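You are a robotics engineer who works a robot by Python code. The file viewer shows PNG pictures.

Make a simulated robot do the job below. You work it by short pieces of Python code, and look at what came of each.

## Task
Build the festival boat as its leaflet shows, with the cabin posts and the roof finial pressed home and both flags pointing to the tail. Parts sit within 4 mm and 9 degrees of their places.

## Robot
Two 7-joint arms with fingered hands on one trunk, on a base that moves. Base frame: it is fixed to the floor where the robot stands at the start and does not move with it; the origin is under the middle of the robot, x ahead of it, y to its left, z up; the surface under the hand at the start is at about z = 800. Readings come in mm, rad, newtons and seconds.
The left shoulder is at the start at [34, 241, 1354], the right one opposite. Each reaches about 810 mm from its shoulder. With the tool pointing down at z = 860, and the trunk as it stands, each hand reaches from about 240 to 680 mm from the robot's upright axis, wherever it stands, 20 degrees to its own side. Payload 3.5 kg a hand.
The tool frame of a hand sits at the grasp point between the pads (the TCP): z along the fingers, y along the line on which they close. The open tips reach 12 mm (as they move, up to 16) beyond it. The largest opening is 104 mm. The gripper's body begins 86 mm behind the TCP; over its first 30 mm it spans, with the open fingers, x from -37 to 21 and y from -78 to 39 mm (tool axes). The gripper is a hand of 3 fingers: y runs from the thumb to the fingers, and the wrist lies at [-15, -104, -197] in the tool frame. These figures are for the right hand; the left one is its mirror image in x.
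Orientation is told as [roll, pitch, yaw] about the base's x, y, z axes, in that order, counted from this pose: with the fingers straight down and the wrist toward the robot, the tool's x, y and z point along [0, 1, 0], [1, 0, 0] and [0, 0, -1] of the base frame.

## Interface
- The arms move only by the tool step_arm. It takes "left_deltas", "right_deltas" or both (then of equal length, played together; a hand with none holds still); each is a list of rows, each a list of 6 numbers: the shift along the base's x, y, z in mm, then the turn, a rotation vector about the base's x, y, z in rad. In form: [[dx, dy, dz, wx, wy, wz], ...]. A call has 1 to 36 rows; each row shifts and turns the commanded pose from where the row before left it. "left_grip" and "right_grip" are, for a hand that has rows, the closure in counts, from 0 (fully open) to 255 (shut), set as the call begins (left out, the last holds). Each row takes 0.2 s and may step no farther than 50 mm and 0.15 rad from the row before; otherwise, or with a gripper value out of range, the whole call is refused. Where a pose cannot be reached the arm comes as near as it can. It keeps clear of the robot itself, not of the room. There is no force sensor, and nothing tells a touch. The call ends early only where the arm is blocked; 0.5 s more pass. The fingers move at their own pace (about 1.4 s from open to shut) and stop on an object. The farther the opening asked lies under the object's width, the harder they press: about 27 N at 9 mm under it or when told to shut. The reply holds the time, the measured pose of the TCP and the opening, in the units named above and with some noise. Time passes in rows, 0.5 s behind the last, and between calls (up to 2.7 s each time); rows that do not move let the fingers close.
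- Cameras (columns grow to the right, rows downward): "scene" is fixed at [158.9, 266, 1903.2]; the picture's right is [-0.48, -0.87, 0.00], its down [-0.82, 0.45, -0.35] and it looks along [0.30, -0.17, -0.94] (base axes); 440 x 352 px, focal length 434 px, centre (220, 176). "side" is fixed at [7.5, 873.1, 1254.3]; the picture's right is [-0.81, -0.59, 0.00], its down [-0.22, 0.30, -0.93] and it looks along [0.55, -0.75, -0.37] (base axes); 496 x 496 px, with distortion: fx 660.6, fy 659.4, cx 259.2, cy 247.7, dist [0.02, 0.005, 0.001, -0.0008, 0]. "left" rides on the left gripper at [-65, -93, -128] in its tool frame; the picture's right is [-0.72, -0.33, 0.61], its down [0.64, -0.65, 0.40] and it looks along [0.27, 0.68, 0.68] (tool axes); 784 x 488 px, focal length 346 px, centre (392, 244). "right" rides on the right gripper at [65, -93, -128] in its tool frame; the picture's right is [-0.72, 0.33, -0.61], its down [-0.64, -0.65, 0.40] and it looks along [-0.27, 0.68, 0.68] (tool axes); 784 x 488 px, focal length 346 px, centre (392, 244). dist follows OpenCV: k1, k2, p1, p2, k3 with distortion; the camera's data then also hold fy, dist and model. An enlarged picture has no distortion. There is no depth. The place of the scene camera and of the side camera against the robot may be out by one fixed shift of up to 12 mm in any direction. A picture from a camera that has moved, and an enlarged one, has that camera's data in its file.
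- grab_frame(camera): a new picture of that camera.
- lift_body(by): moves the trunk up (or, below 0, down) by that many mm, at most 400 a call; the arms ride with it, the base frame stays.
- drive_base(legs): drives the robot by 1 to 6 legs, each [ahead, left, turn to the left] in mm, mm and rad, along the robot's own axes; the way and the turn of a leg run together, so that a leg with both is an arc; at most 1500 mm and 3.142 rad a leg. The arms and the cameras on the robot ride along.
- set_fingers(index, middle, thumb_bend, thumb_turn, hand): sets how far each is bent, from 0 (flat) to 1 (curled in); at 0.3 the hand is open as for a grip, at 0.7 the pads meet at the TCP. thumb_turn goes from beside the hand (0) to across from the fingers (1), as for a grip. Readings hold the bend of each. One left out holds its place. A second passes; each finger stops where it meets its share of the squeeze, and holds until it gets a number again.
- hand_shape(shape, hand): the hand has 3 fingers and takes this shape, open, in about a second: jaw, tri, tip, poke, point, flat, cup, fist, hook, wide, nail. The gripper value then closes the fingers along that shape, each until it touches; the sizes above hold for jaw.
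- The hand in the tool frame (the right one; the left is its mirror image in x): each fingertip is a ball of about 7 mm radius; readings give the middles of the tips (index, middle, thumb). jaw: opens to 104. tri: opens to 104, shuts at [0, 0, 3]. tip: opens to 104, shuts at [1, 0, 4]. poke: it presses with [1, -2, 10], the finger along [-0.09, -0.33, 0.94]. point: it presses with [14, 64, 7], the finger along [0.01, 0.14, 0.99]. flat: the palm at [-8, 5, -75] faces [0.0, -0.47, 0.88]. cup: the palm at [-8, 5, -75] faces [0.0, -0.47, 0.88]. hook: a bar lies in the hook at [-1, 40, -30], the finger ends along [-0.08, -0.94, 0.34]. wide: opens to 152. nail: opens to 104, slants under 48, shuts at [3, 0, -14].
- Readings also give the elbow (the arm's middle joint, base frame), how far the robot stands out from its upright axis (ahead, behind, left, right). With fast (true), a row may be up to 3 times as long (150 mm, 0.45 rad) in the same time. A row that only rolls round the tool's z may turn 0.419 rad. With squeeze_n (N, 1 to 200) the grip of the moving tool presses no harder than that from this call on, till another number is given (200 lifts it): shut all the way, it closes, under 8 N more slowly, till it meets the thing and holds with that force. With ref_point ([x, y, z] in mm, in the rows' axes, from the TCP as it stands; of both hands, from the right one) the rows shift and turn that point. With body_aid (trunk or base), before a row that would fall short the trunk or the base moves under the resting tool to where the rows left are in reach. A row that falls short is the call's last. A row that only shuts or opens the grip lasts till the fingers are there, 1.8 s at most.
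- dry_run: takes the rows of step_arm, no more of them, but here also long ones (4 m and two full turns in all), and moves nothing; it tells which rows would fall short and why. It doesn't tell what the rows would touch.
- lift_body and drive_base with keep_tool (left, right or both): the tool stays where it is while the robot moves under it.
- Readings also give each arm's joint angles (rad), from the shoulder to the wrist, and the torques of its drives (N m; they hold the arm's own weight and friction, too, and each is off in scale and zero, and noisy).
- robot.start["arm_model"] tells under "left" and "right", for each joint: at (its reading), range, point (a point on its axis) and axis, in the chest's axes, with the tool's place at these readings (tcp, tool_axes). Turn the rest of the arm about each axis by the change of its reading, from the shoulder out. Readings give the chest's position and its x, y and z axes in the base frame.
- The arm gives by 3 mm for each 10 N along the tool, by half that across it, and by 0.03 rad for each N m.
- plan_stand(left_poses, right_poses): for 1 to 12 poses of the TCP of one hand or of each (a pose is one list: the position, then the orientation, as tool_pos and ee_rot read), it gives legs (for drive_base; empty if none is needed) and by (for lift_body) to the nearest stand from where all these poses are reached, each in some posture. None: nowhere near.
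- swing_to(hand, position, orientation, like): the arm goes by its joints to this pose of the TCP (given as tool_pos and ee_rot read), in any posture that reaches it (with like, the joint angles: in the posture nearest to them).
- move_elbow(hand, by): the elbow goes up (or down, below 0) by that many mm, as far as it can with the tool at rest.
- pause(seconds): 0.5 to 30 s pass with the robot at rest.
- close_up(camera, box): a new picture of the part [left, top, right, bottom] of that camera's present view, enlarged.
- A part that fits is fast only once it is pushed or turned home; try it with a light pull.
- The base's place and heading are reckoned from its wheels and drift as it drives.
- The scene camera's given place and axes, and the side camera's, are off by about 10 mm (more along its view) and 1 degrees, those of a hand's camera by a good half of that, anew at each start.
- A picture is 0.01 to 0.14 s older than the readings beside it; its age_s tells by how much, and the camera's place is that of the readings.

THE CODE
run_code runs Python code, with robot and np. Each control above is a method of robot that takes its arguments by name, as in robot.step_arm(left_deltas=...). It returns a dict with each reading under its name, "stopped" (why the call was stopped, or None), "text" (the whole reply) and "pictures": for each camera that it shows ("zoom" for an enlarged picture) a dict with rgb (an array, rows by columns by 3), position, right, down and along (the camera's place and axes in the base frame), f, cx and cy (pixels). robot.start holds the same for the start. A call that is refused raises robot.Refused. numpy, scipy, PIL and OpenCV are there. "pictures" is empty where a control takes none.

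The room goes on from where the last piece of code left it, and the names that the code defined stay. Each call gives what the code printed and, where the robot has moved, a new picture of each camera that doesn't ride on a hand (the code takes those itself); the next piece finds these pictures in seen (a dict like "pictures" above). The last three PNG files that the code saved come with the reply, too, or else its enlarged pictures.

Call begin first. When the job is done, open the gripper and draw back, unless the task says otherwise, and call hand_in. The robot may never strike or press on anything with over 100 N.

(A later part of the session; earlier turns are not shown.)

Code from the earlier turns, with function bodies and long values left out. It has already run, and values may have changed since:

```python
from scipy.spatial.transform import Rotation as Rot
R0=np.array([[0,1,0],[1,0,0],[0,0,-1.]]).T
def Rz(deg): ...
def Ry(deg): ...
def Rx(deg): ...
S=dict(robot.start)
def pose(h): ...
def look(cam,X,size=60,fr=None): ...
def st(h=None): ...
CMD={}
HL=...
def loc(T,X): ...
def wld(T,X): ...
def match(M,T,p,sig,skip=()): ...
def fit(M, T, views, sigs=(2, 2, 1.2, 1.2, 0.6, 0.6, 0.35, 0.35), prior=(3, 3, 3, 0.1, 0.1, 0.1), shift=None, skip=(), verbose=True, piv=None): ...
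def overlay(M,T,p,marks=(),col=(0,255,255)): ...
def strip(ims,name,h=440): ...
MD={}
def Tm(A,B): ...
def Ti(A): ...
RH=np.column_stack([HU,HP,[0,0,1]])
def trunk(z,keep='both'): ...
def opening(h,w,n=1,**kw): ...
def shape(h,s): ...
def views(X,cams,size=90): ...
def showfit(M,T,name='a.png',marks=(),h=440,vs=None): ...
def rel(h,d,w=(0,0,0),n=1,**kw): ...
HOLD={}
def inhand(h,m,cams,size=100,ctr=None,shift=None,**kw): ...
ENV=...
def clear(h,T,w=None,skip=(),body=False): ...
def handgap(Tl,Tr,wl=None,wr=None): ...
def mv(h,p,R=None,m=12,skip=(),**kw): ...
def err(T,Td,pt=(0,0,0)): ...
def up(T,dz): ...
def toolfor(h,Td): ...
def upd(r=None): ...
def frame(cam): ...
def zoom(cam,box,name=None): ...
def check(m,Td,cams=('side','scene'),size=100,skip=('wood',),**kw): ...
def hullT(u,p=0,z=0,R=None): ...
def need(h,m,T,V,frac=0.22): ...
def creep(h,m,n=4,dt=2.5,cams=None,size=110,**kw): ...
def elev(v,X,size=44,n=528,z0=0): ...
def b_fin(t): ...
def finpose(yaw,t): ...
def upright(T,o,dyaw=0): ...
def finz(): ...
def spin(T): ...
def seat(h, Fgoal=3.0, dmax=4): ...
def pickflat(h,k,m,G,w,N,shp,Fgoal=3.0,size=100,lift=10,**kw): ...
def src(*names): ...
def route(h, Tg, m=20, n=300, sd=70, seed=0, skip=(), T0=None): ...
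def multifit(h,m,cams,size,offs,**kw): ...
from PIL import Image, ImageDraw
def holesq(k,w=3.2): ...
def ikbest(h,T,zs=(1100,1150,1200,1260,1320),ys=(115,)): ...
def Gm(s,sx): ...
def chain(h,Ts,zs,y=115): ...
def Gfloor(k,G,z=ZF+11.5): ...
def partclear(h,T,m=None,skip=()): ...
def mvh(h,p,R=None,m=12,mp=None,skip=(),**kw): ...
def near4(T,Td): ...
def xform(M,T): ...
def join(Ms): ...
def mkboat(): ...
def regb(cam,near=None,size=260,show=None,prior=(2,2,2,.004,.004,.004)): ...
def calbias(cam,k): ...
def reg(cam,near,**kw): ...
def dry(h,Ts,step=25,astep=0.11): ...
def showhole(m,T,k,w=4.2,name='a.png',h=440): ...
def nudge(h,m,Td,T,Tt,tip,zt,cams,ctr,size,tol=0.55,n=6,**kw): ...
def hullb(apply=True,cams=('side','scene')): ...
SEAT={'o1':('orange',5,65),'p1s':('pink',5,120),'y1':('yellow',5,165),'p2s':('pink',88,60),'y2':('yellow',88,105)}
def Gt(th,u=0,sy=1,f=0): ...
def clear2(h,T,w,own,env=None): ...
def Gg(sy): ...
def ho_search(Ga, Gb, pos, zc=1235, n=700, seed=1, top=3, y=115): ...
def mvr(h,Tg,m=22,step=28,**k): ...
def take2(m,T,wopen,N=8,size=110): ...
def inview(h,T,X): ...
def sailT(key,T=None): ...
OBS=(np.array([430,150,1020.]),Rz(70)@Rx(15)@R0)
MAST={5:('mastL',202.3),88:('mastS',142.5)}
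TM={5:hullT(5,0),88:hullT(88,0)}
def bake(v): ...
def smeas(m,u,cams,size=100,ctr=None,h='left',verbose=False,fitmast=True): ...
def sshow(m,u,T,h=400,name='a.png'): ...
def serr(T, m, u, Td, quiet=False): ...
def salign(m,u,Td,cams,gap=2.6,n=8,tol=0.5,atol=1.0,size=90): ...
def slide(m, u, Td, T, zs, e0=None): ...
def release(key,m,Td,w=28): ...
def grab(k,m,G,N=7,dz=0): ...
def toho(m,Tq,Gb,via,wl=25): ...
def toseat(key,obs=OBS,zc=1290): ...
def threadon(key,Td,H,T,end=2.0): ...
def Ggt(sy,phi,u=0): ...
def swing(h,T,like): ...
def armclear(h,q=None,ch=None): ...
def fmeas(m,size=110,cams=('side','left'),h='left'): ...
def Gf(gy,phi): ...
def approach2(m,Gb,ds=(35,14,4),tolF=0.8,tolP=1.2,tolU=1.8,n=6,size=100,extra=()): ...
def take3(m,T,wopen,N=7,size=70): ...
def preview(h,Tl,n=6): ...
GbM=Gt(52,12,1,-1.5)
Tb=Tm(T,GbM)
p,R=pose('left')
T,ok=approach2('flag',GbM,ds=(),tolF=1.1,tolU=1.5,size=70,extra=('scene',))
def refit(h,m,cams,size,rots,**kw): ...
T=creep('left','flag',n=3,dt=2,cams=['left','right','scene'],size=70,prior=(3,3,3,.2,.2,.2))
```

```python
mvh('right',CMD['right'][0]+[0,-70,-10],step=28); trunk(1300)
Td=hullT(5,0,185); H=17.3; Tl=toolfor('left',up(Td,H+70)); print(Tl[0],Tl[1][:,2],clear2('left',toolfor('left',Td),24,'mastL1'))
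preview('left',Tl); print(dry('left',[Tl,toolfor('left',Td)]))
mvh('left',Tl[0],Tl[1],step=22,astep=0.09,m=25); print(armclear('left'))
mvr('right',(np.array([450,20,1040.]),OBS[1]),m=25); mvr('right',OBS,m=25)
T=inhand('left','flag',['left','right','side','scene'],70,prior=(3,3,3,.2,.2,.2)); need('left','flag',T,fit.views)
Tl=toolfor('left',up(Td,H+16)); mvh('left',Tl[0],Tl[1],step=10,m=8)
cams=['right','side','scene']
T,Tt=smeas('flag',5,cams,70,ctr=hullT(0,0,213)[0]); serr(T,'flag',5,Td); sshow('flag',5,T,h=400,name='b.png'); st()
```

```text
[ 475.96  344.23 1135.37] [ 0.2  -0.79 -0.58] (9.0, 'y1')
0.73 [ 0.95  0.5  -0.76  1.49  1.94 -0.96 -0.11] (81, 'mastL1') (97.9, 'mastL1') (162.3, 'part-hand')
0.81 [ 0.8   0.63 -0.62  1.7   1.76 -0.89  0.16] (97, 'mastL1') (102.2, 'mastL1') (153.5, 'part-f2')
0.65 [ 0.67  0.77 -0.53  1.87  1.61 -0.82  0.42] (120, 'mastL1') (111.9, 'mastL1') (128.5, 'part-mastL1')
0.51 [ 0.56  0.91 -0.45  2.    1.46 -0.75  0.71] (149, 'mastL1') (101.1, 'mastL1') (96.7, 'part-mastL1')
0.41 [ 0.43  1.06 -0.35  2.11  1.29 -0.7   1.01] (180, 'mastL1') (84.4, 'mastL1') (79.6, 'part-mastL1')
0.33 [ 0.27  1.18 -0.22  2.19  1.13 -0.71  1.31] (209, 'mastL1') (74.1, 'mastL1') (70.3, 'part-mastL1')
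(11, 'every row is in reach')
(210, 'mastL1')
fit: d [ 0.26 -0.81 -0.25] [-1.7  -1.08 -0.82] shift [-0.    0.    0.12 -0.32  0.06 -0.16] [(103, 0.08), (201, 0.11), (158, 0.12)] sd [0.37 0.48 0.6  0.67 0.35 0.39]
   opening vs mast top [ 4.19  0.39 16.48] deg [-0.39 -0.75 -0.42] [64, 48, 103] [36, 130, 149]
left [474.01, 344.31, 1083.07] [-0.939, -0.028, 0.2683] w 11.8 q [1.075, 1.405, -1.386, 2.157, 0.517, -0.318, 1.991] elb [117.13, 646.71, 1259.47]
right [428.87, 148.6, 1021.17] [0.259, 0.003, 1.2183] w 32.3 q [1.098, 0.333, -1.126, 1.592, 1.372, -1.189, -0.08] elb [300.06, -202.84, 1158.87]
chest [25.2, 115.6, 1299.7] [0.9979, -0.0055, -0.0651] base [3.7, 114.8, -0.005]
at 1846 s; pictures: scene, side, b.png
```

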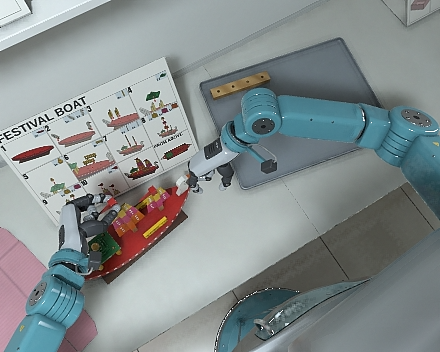

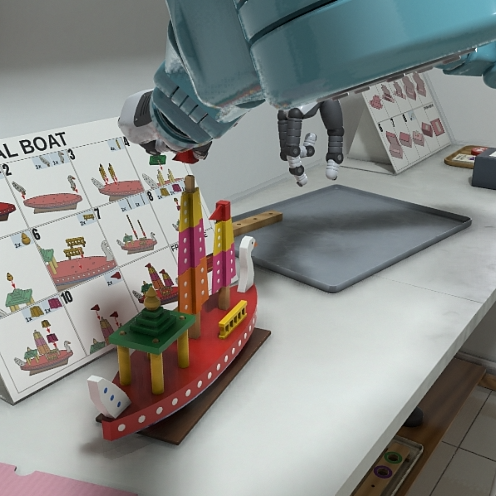

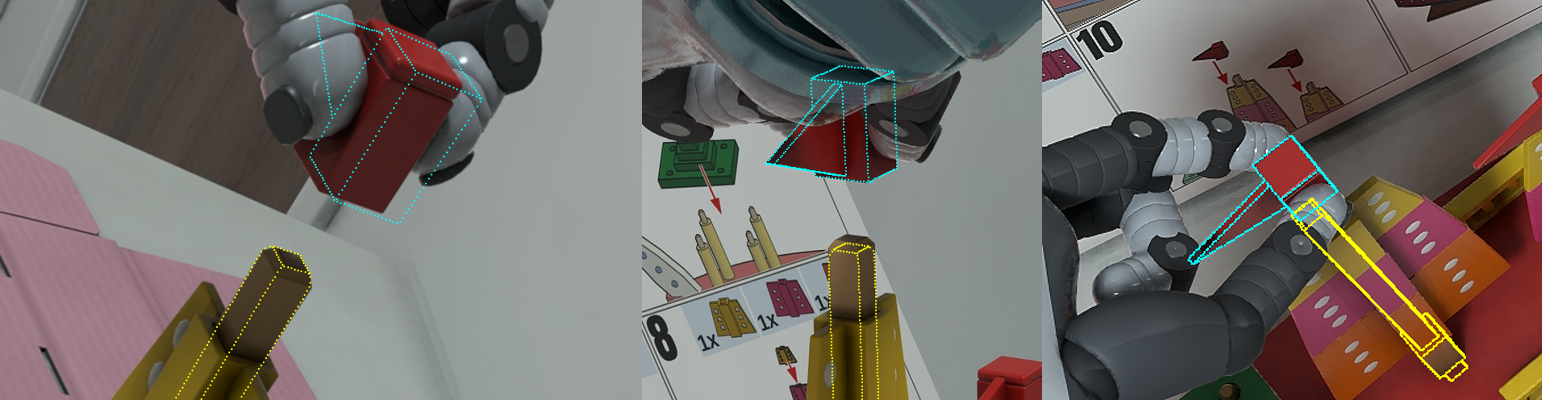

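```python
def cropz(M,z0):
    M=dict(M); A,B=M['A'].copy(),M['B'].copy(); k=np.maximum(A[:,2],B[:,2])>z0+0.5
    for X,Y in((A,B),(B,A)):
        j=k&(X[:,2]<z0); t=(z0-X[j,2])/(Y[j,2]-X[j,2]); X[j]=X[j]+t[:,None]*(Y[j]-X[j])
    M.update(A=A[k],B=B[k],N1=M['N1'][k],N2=M['N2'][k],col=M['col'][k]); return M
MD['mtopL']=cropz(MD['mastL'],186.5); MAST[5]=('mtopL',202.3)
V=[v for v in views(hullT(0,0,205)[0],['right','side'],60) if v is not None]
V[0]['D']=regb('right',hullT(10,0,45)[0],240); print(regb.n)
Tq=fit(MD['mtopL'],TM[5],V,prior=(0.02,0.02,0.02,.006,.006,.002),shift=[0.7,0.1],piv=np.zeros(3)); err(Tq,hullT(5,0),[0,0,202]); showfit(MD['mtopL'],Tq,h=440)
T=inhand('left','flag',['left','right','side','scene'],70,prior=(3,3,3,.1,.1,.1)); err(T,Td); showfit(MD['flag'],T,h=330,name='b.png')
```

```text
1164
fit: d [0. 0. 0.] [-0.12  0.19 -0.  ] shift [-0.09  0.04 -0.   -0.02] [(45, 0.13), (56, 0.13)] sd [0.02 0.02 0.02 0.07 0.12 0.11]
   part err (bow,port,up) [ 0.54  0.54 -0.  ] deg [-0.12  0.19  0.05]
fit: d [ 0.05 -0.76  0.5 ] [ 0.01  0.06 -0.12] shift [ 0.   -0.   -0.75 -0.51 -0.64  0.52 -0.3  -0.44] [(102, 0.07), (109, 0.07), (131, 0.07), (148, 0.07)] sd [0.24 0.33 0.37 0.57 0.32 0.37]
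   part err (bow,port,up) [ 0.01 -2.31 34.24] deg [-0.38 -0.69 -0.55]
at 1846 s; pictures: a.png, b.png
```

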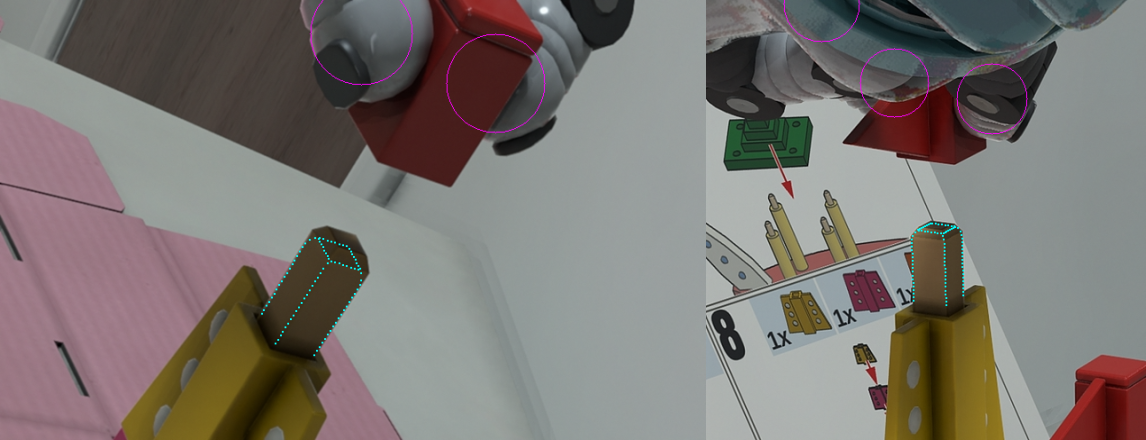

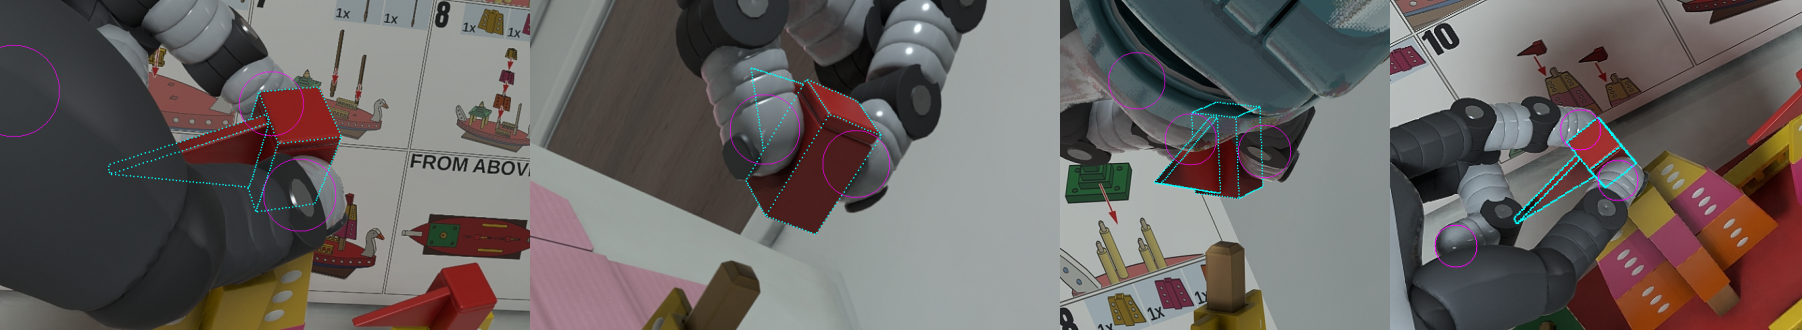

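```python
def smeas(m,u,cams,size=100,ctr=None,h='left',verbose=False):
    mm,top=MAST[u]; c=wld(TM[u],[0,0,top]) if ctr is None else ctr
    V=[v for v in views(c,cams,size) if v is not None]; Vm=[v for v in V if v['cam'] in('right','side')]; best=None
    for dz in(-1.5,0,1.5):
        Vz=[({**v,'D':(np.eye(3),np.array([0,0,dz]))} if v['cam']=='right' else v) for v in Vm]
        Tq=fit(MD[mm],TM[u],Vz,prior=(0.02,0.02,0.02,.003,.003,.002),shift=[1.5 if v['cam']=='right' else 0.1 for v in Vz],verbose=False,piv=np.zeros(3),sigs=(1.2,1.2,.6,.6,.35,.35))
        n=[len(match(MD[mm],Tq,v,0.25)[0]) for v in fit.views]
        if best is None or sum(n)>best[0]: best=(sum(n),n,Tq,list(fit.views))
    smeas.nm=best[1]; smeas.mast=best[2]; V=best[3]+[v for v in V if v['cam'] not in('right','side')]; Tt=pose(h)
    T=fit(MD[m],Tm(Tt,HOLD[h]),V,shift=[{'left':1.5,'scene':0.5}.get(v['cam'],0.1) for v in V],verbose=verbose,prior=(3,3,3,.03,.03,.03)); smeas.ns=[len(match(MD[m],T,v,0.35)[0]) for v in fit.views]
    need(h,m,T,fit.views); HOLD[h]=Tm(Ti(Tt),T); return T,Tt
cams=['right','side','scene','left']
T,Tt=smeas('flag',5,cams,65,ctr=hullT(0,0,213)[0],verbose=True); serr(T,'flag',5,Td); err(smeas.mast,hullT(5,0),[0,0,202]); sshow('flag',5,T,h=330,name='b.png')
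```

```text
fit: d [ 0.02  0.69 -1.04] [-0.06  0.71  0.09] shift [-0.06  0.04 -0.03 -0.08 -0.27 -0.09  0.47 -0.19] [(109, 0.15), (132, 0.11), (121, 0.07), (104, 0.05)] sd [0.21 0.14 0.11 0.56 0.37 0.4 ]
   opening vs mast top [ 0.43 -1.63 15.84] deg [-0.44  0.02 -0.46] [60, 51] [108, 132, 121, 105]
   part err (bow,port,up) [-0.48 -0.   -0.  ] deg [ 0.03 -0.1   0.05]
at 1846 s; pictures: b.png
```

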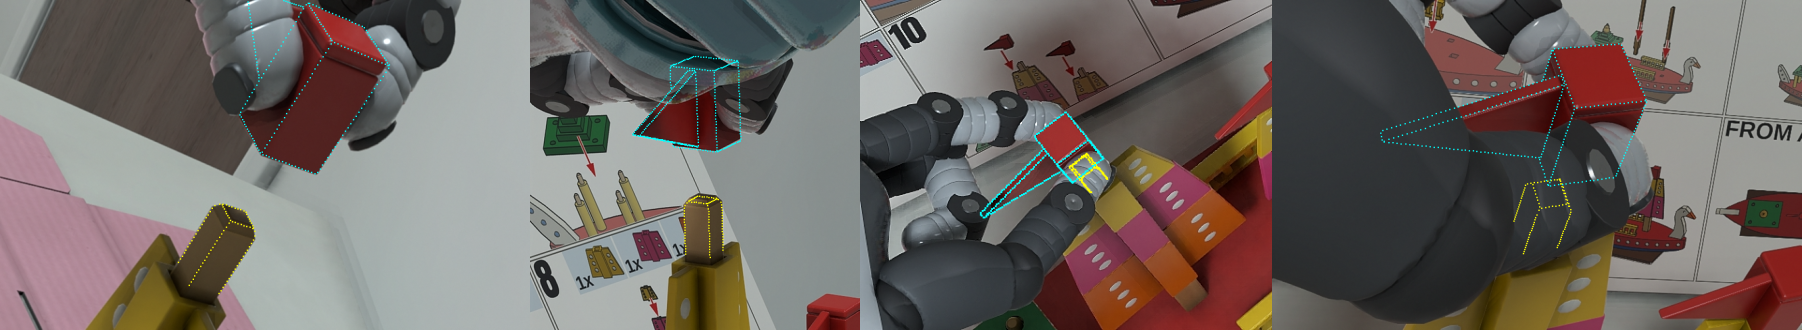

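```python
T,Tt,ok=salign('flag',5,Td,cams,size=65,atol=1.6,gap=3.0); print(ok); sshow('flag',5,T,h=330,name='b.png')
```

```text
opening vs mast top [ 0.42 -1.66 15.87] deg [-0.59 -0.01 -0.45] [60, 53] [84, 133, 123, 106]
   opening vs mast top [0.28 0.11 5.5 ] deg [-0.61 -0.05 -0.49] [57, 50] [108, 123, 123, 105]
   opening vs mast top [0.17 0.57 4.21] deg [ 0.61 -2.05  1.47] [50, 55] [109, 63, 157, 101]
   opening vs mast top [0.09 0.67 2.29] deg [0.89 0.16 0.97] [47, 46] [114, 129, 138, 97]
   opening vs mast top [-0.21 -0.33  2.31] deg [ 0.54 -0.01  0.35] [43, 42] [114, 123, 131, 100]
True
at 1849 s; pictures: scene, side, b.png
```

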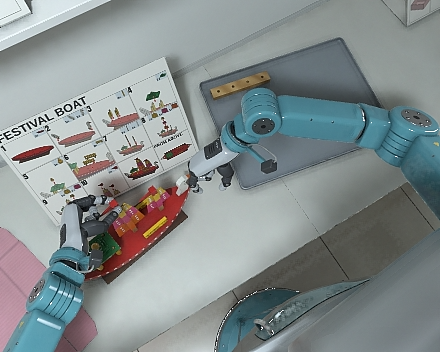

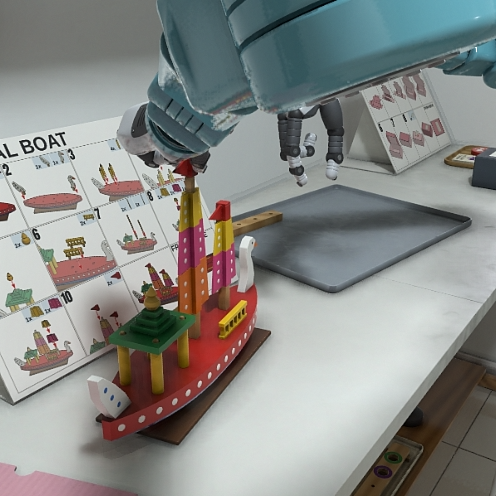

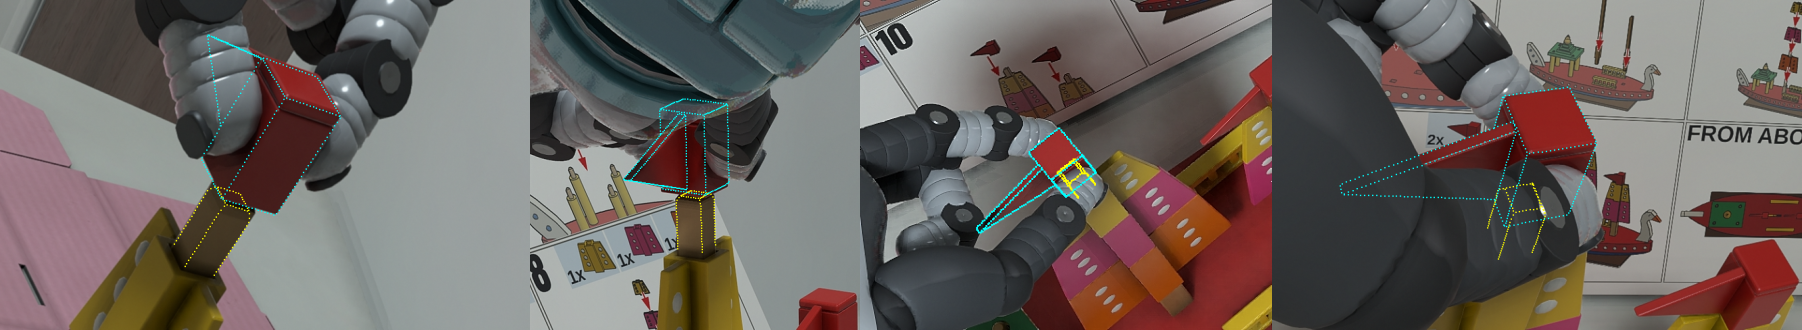

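```python
fmeas.__defaults__=(70,('side','scene','right','left'),'left')
e,a,tip=serr(T,'flag',5,Td); T=fmeas('flag'); err(T,Td)
T,ok=slide('flag',5,Td,T,[H-4,7,1.5],e0=e); print(ok); showfit(MD['flag'],T,h=330)
```

```text
opening vs mast top [-0.21 -0.33  2.31] deg [ 0.54 -0.01  0.35] [43, 42] [114, 123, 131, 100]
   part err (bow,port,up) [-0.37 -0.01 19.2 ] deg [0.79 0.51 0.63]
   part err (bow,port,up) [-0.43  0.39 15.25] deg [0.46 0.02 0.11]
   part err (bow,port,up) [ 0.11 -0.43  7.23] deg [0.17 0.1  0.36]
   part err (bow,port,up) [0.28 0.58 1.95] deg [ 0.29 -0.39 -0.04]
True
at 1852 s; pictures: scene, side, a.png
```

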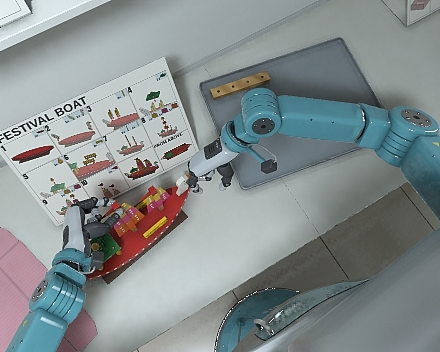

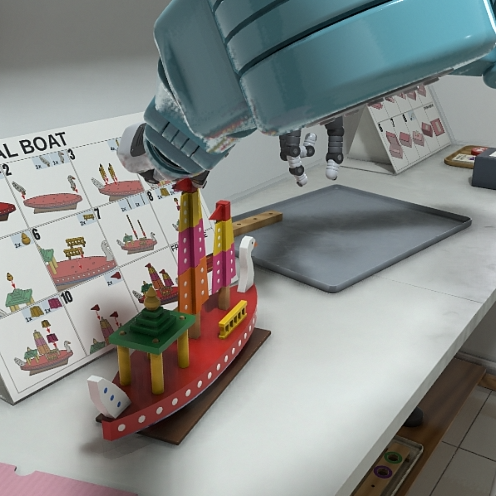

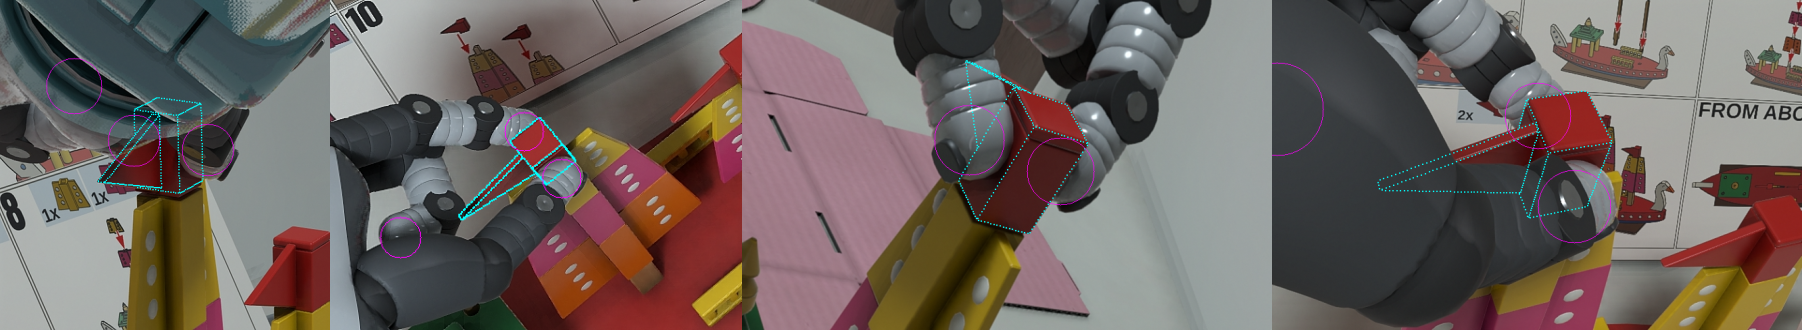

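```python
release('f1','flag',Td,w=24)
mv('left',[420,470,1180],step=25); mvr('left',(np.array([400,520,1150.]),Rz(-20)@R0),m=25); opening('left',104,2)
hullb()
for key in('o1','p1s','y1','f1','p2s','y2','f2'):
    m,u,z=SEAT[key]; print(key,m); Tf=check(m,hullT(u,0,z),('side','scene','right'),size=90,skip=())
v=look('side',hullT(10,0,90)[0],330); Image.fromarray(v['rgb']).resize((900,900)).save('a.png')
v=look('scene',hullT(0,0,70)[0],330); Image.fromarray(v['rgb']).resize((1000,800)).save('b.png')
```

```text
part err (bow,port,up) [-0.01 -0.01  0.  ] deg [ 0. -0.  0.]
[1472, 1540]
o1 orange
   part err (bow,port,up) [ 0.11 -0.18  0.01] deg [-0.21  0.03  0.69]
p1s pink
   part err (bow,port,up) [ 0.14  0.32 -0.08] deg [-0.29  0.13  0.66]
y1 yellow
   part err (bow,port,up) [-0.3   0.11 -0.11] deg [-0.06  0.18  0.94]
f1 flag
   part err (bow,port,up) [-0.32  0.5   0.19] deg [-0.27  0.72  0.23]
p2s pink
   part err (bow,port,up) [ 0.41 -0.07  0.01] deg [-0.23 -0.03 -1.18]
y2 yellow
   part err (bow,port,up) [ 0.49  0.   -0.14] deg [-0.12 -0.22 -1.98]
f2 flag
   part err (bow,port,up) [0.39 0.15 0.04] deg [-0.09  0.13 -0.73]
at 1901 s; pictures: scene, side, a.png, b.png
```

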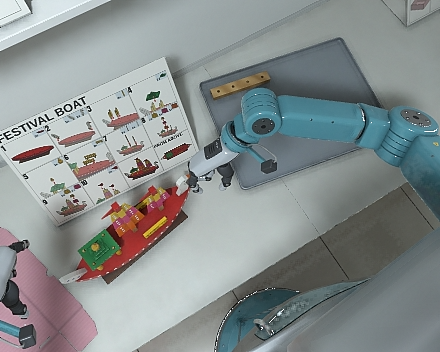

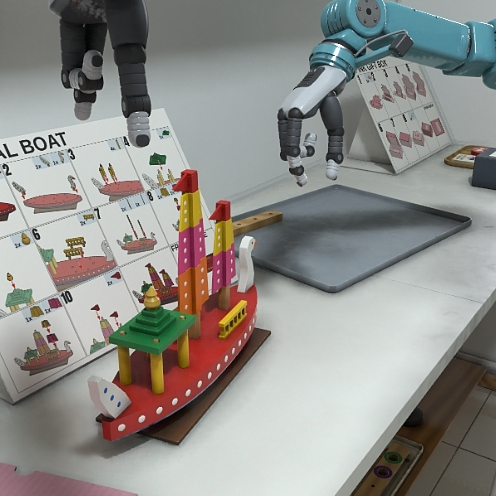

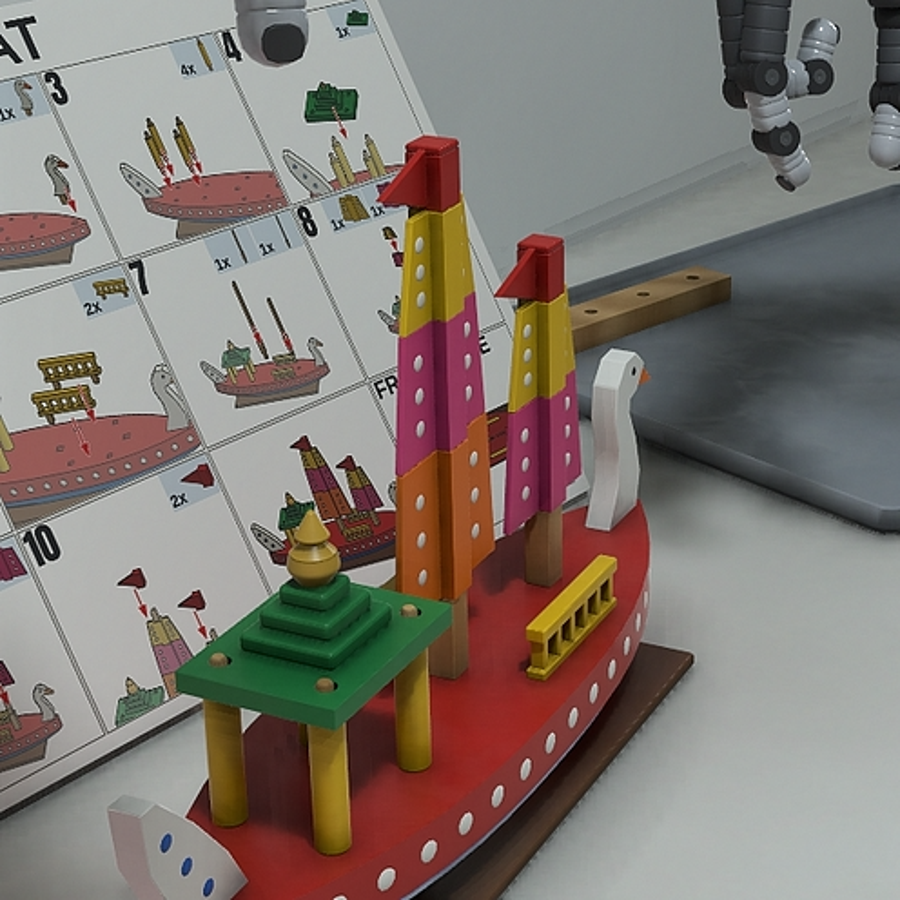

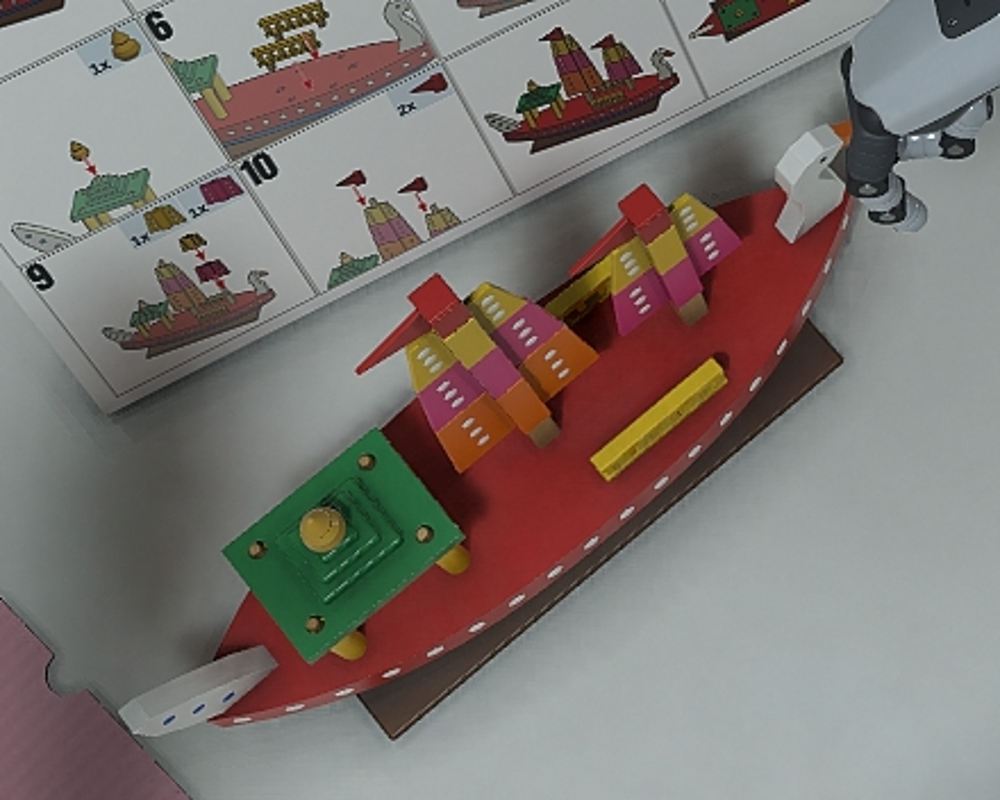

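```python
st()
for k,m in(('tail','tail'),('swan','swan'),('roofT','roof'),('railP','rail'),('railS','rail')):
    Tn=ENV[k].__closure__[0].cell_contents(); print(k,loc(hullT(0),Tn[0]).round(1)); check(m,Tn,('side','scene','right','left'),size=120)
print(HL)
for k in('p1','p2','p3','p4'):
    Tn=hullT(*HL[k]); print(k)
    try: check('post',Tn,('side','left','right'),size=90,prior=(1,1,1,.02,.02,.001))
    except Exception as ex: print('  ',ex)
print(np.vstack([MD['fin']['A']]).min(0),np.vstack([MD['fin']['A']]).max(0),MD['roof']['A'].max(0))
ims=[]
for X,s in((hullT(-85.5,0,88)[0],60),(hullT(-85.5,-20,10)[0],90),(hullT(5,0,15)[0],70),(hullT(88,0,15)[0],70)): ims.append(look('side',X,s)['rgb'])
strip(ims,'a.png',440)
z=zoom('scene',[120,140,205,208]); Image.fromarray(z['rgb']).resize((880,704)).save('b.png')
```

```text
left [397.57, 519.49, 1150.07] [-0.0, 0.002, -0.3517] w 93.2 q [1.51, 1.682, -1.272, 2.096, 1.62, -1.07, 0.084] elb [42.43, 657.29, 1305.57]
right [428.87, 148.6, 1021.17] [0.259, 0.003, 1.2183] w 32.3 q [1.101, 0.333, -1.124, 1.595, 1.372, -1.192, -0.075] elb [304.96, -203.44, 1157.57]
chest [27.4, 115.0, 1296.4] [0.9978, -0.0055, -0.0662] base [3.7, 114.8, -0.005]
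tail [-155.   -0.    0.]
   part err (bow,port,up) [-0.63 -0.09  0.56] deg [-0.   -1.36  0.79]
swan [155.   0.   0.]
   part err (bow,port,up) [0.39 0.21 0.32] deg [0.18 0.59 0.46]
roofT [-85.5   0.   52. ]
   part err (bow,port,up) [ 0.37 -0.55  0.07] deg [-0.5   0.27 -0.03]
railP [46. 33.  0.]
   part err (bow,port,up) [-1.59 -0.69 -1.51] deg [-6.15 -2.37 -1.45]
railS [ 46. -33.   0.]
   part err (bow,port,up) [-0.14  0.07  0.28] deg [ 0.69 -0.12  0.03]
{'tail': (-155, 0), 'p1': (-113, 20), 'p2': (-113, -20), 'p3': (-58, 20), 'p4': (-58, -20), 'm1': (5, 0), 'r1': (22, 33), 'r2': (70, 33), 'r3': (22, -33), 'r4': (70, -33), 'm2': (88, 0), 'head': (155, 0)}
p1
   part err (bow,port,up) [-0.18 -0.06  0.4 ] deg [ 0.08  0.06 -0.  ]
p2
   part err (bow,port,up) [-0.16 -0.27  0.54] deg [-0.05 -0.16 -0.  ]
p3
   part err (bow,port,up) [-0.02 -0.05 -0.07] deg [-0.02 -0.01  0.  ]
p4
   part err (bow,port,up) [-0.21 -0.26  0.54] deg [-0.   -0.12 -0.  ]
[-8.42 -8.42  0.  ] [ 8.42  8.42 24.99] [39.2 29.9 37. ]
at 1974 s; pictures: a.png, b.png
```

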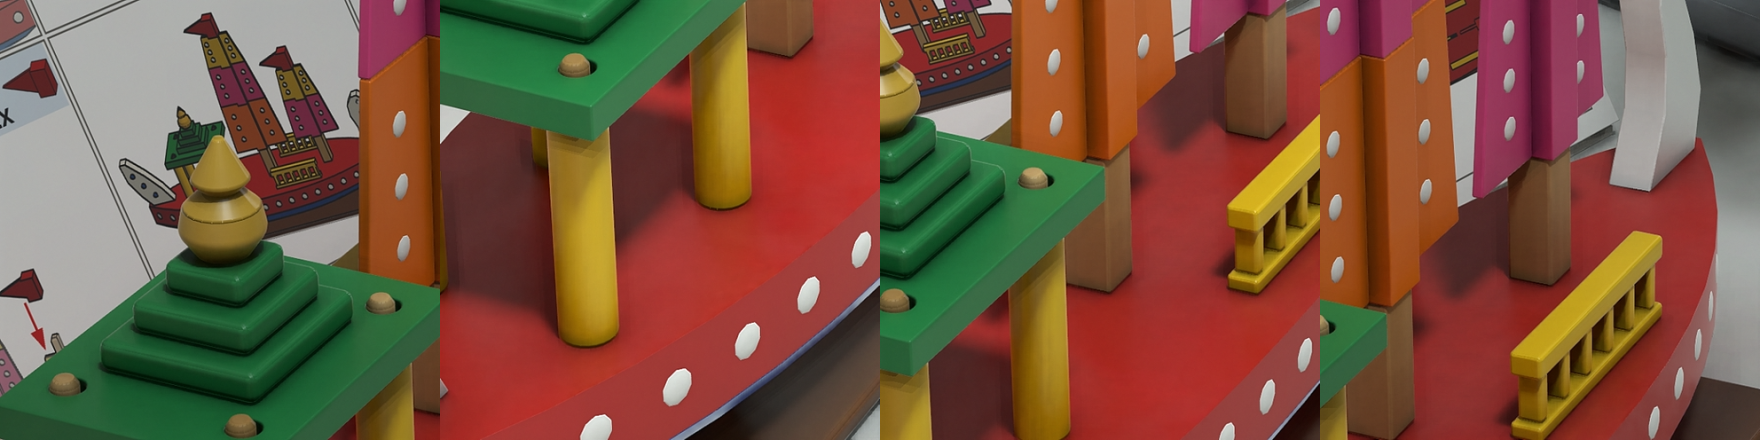

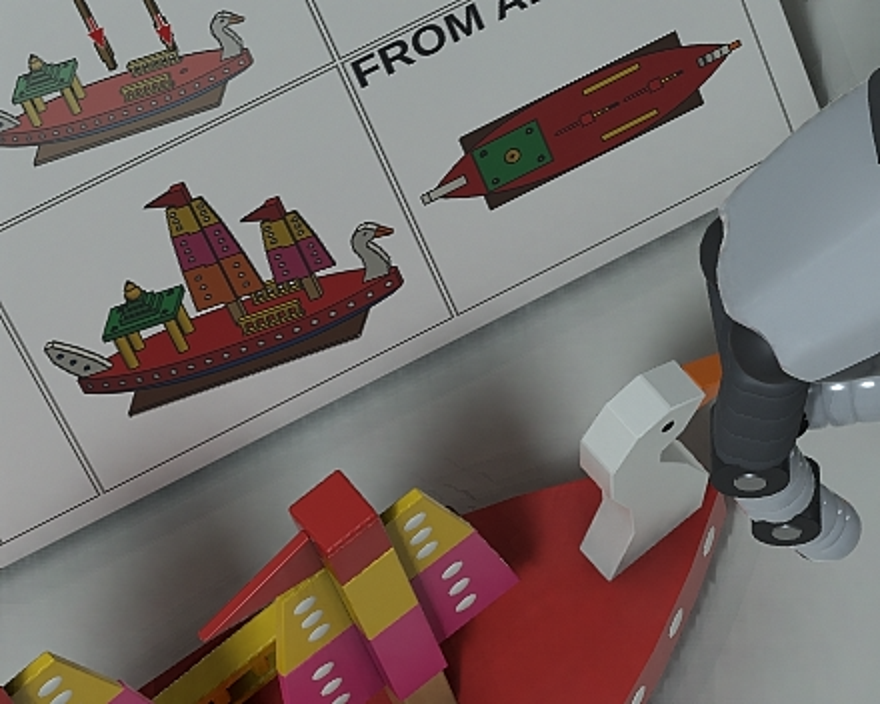

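```python
r=upd(robot.pause(seconds=0.5)); print(S['time_s'],S['left_gripper_width'],S['left_fingertips'])
shape('left','jaw'); opening('left',104,2); shape('right','jaw'); opening('right',104,2); print(S['time_s'],S['left_gripper_width'],S['right_gripper_width'])
Tv=(np.array([590,130,1040.]),Rz(115)@Rx(10)@R0); print(clear('right',Tv),inview('right',Tv,hullT(46,33,10)[0]),dry('right',[Tv]))
Tv2=(np.array([540,110,1030.]),Rz(100)@Rx(10)@R0); print(clear('right',Tv2),inview('right',Tv2,hullT(46,33,10)[0]),dry('right',[Tv2]),loc(hullT(0),wld(Tv2,[65,-93,-128])))
f1=frame('side'); f2=frame('side'); print(f1['age_s'],robot.pause(seconds=0.5)['time_s'])
```

```text
1976.6 93.2 [[0.8, 57.8, 2.7], [9.3, -2.8, -46.4], [-0.1, -59.0, 1.8]]
1980.6 95.9 98.0
(90.6, 'leaflet', (0, -56, 3)) [380. 255.] (6, 'right hand would fall short: row 4, 5, 6 (row 4: the arm is stretched; short by 8.0 mm and 0.035 rad; no clear posture reaches the last pose from here; it does with the base 100.0 mm ahead and 0.0 to the left and the trunk moved by -150.0; with body_aid the robot looks for a place from which the row')
(82.4, 'f2', (-12, 69, -6)) [387. 248.] (4, 'every row is in reach') [334.33 -38.22 317.54]
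0.108 1983.9
at 1984 s; pictures: scene, side
```

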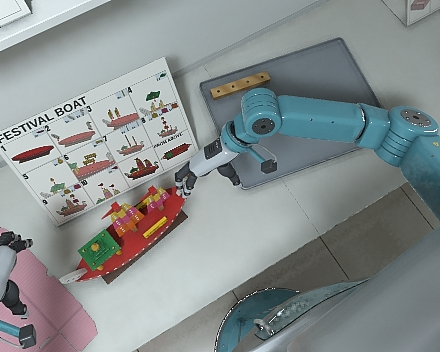

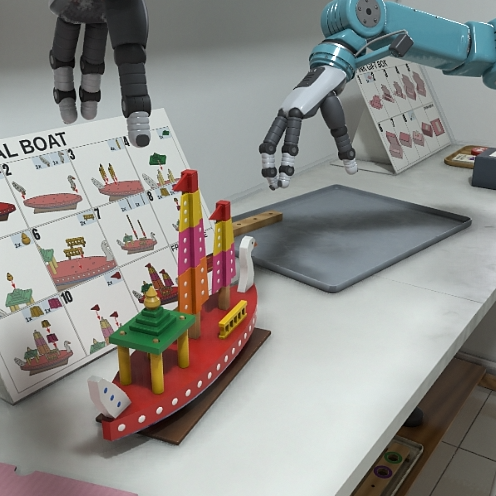

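```python
seq=[]
for i in range(6):
    a=look('side',hullT(30,0,160)[0],130); b=look('right',hullT(5,0,195)[0],55)
    T=fit(MD['flag'],hullT(5,0,185),[a,b],shift=[0.1,1.0],verbose=False); seq.append((a['rgb'],b['rgb'])); upd(robot.pause(seconds=0.5))
    print(S['time_s'],loc(hullT(5,0,185),T[0]).round(2),np.degrees(Rot.from_matrix(RH.T@T[1]).as_rotvec()).round(2),S['left_joint angles'],S['chest position'])
import cv2
A=np.array([cv2.GaussianBlur(s[0],(0,0),1.2) for s in seq],float); B=np.array([cv2.GaussianBlur(s[1],(0,0),1.2) for s in seq],float)
strip([seq[0][0],np.clip(A.std(0)*12,0,255).astype(np.uint8),seq[0][1],np.clip(B.std(0)*12,0,255).astype(np.uint8)],'a.png',360)
```

```text
1989.0 [-1.67 -0.24  0.57] [0.14 0.5  0.08] [1.51, 1.682, -1.272, 2.096, 1.62, -1.07, 0.084] [27.4, 115.0, 1296.4]
1992.2 [-1.67 -0.25  0.57] [0.14 0.52 0.08] [1.51, 1.682, -1.272, 2.096, 1.62, -1.07, 0.084] [27.4, 115.0, 1296.4]
1995.3 [-1.67 -0.24  0.57] [0.14 0.5  0.06] [1.51, 1.682, -1.272, 2.096, 1.62, -1.07, 0.084] [27.4, 115.0, 1296.4]
1998.6 [-1.65 -0.23  0.57] [0.18 0.46 0.05] [1.51, 1.682, -1.272, 2.096, 1.62, -1.07, 0.084] [27.4, 115.0, 1296.4]
2001.8 [-1.69 -0.26  0.56] [0.11 0.49 0.06] [1.51, 1.682, -1.272, 2.096, 1.62, -1.07, 0.084] [27.4, 115.0, 1296.4]
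2005.0 [-1.67 -0.24  0.56] [0.15 0.48 0.05] [1.51, 1.682, -1.272, 2.096, 1.62, -1.07, 0.084] [27.4, 115.0, 1296.4]
at 2005 s; pictures: scene, side, a.png
```

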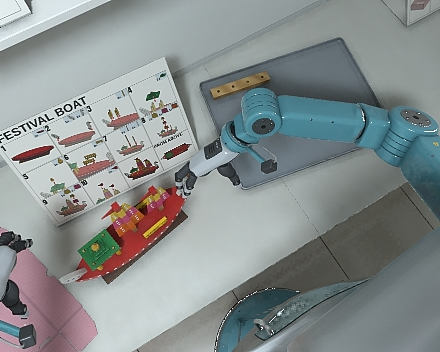

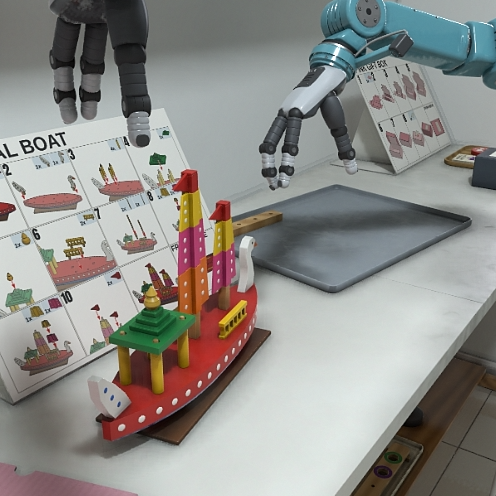

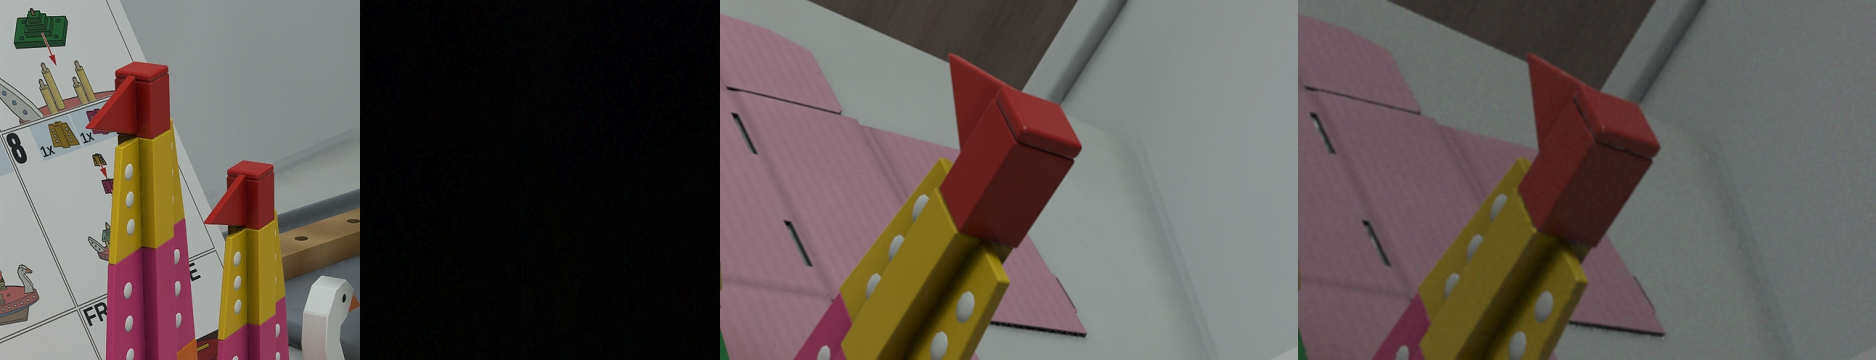

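```python
mv('right',[440,70,1050],step=25,m=30); mv('right',[530,70,1040],Tv2[1],step=25,m=40)
Tn=hullT(46,33); v=look('right',wld(Tn,[0,0,10]),110); v['D']=regb('right',hullT(40,0,30)[0],260) or (np.eye(3),np.zeros(3))
T=fit(MD['rail'],Tn,[v],skip=('wood',),shift=[0.2],prior=(1,1,1,.03,.03,.03)); err(T,Tn)
strip([v['rgb'],overlay(MD['rail'],T,v)],'a.png',488)
check('flag',hullT(5,0,185),('side','scene'),size=80,skip=()); check('flag',hullT(88,0,125),('side','scene'),size=80,skip=())
check('mastL',hullT(5,0),('side',),size=250,skip=(),prior=(.3,.3,1,.004,.004,.01)) if 0 else None
w=look('right',hullT(40,0,90)[0],330); Image.fromarray(w['rgb']).save('b.png')
```

```text
fit: d [-0.26  0.79  0.37] [ 1.14 -0.18 -0.12] shift [0.04 0.  ] [(107, 0.17)] sd [0.74 0.33 0.7  0.66 0.49 0.42]
   part err (bow,port,up) [-0.25  0.85  0.39] deg [ 1.14 -0.18 -0.12]
   part err (bow,port,up) [-0.28  0.36  0.04] deg [-0.33  0.29 -0.14]
   part err (bow,port,up) [0.19 0.03 0.17] deg [-0.3   0.36 -0.61]
at 2019 s; pictures: scene, side, a.png, b.png
```

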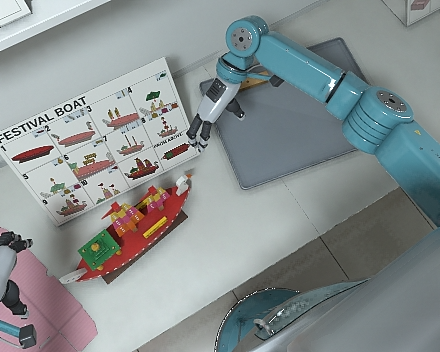

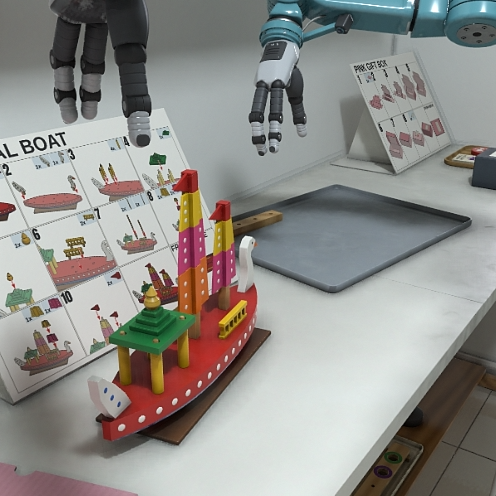

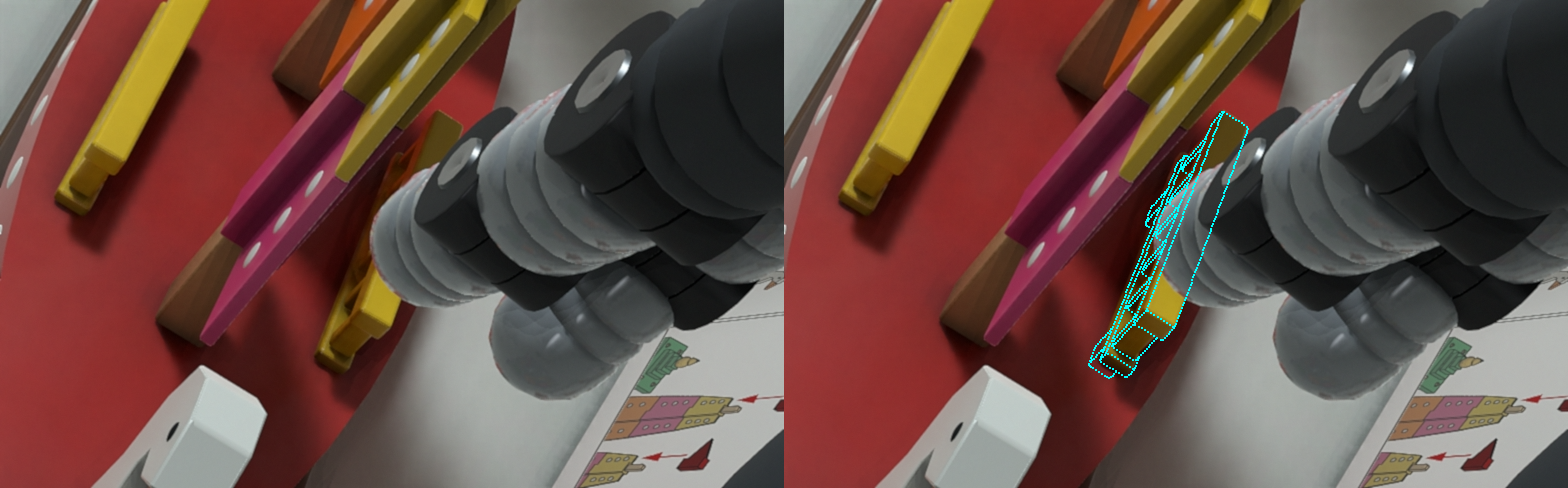

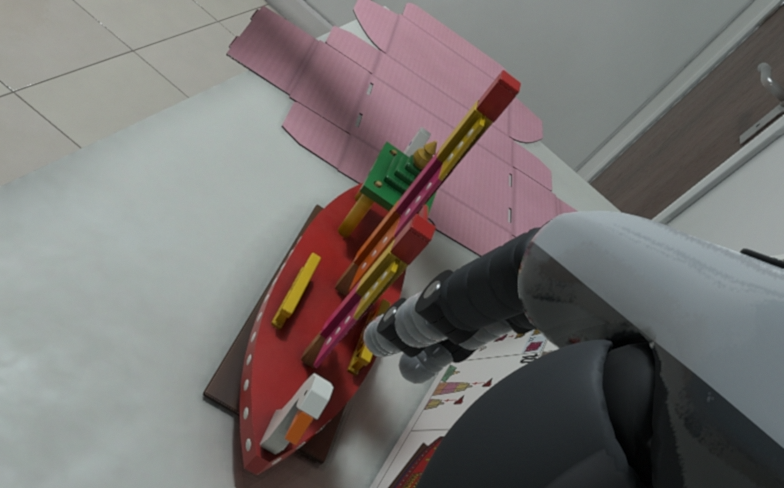

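```python
mv('right',[480,-40,1060],Rz(60)@R0,step=28,m=40); mv('right',[410,-200,1060],Rz(15)@R0,step=28,m=40)
mv('left',[400,620,1130],Rz(-10)@R0,step=25,m=40)
st(); print(clear('left',pose('left')),clear('right',pose('right')),armclear('left'),armclear('right'))
hullb(False)
v=look('side',hullT(0,0,80)[0],370); Image.fromarray(v['rgb']).resize((900,900)).save('a.png')
s0=robot.start['pictures']['scene']['rgb']; s1=frame('scene')['rgb']; strip([s0,s1],'b.png',640)
```

```text
left err [-1.36  3.19  1.77] [-0.13 -0.09  0.22] deg
left [398.64, 623.19, 1131.77] [-0.002, -0.002, -0.1707] w 95.9 q [1.45, 1.77, -1.307, 1.866, 1.676, -0.991, -0.073] elb [17.53, 655.79, 1308.37]
right [409.76, -200.31, 1060.27] [0.002, 0.0, 0.2653] w 98.0 q [0.834, 1.447, -0.869, 2.286, 1.068, -1.012, 0.648] elb [96.42, -424.79, 1265.17]
chest [26.8, 115.6, 1295.7] [0.9977, -0.0054, -0.0668] base [3.7, 114.8, -0.005]
(226.5, 'tail', (-8, 55, 4)) (235.3, 'rim2', (8, 56, 4)) (369, 'f1') (388, 'rim2')
   part err (bow,port,up) [0.02 0.01 0.  ] deg [ 0. -0.  0.]
[1458, 1564]
at 2034 s; pictures: scene, side, a.png, b.png
```

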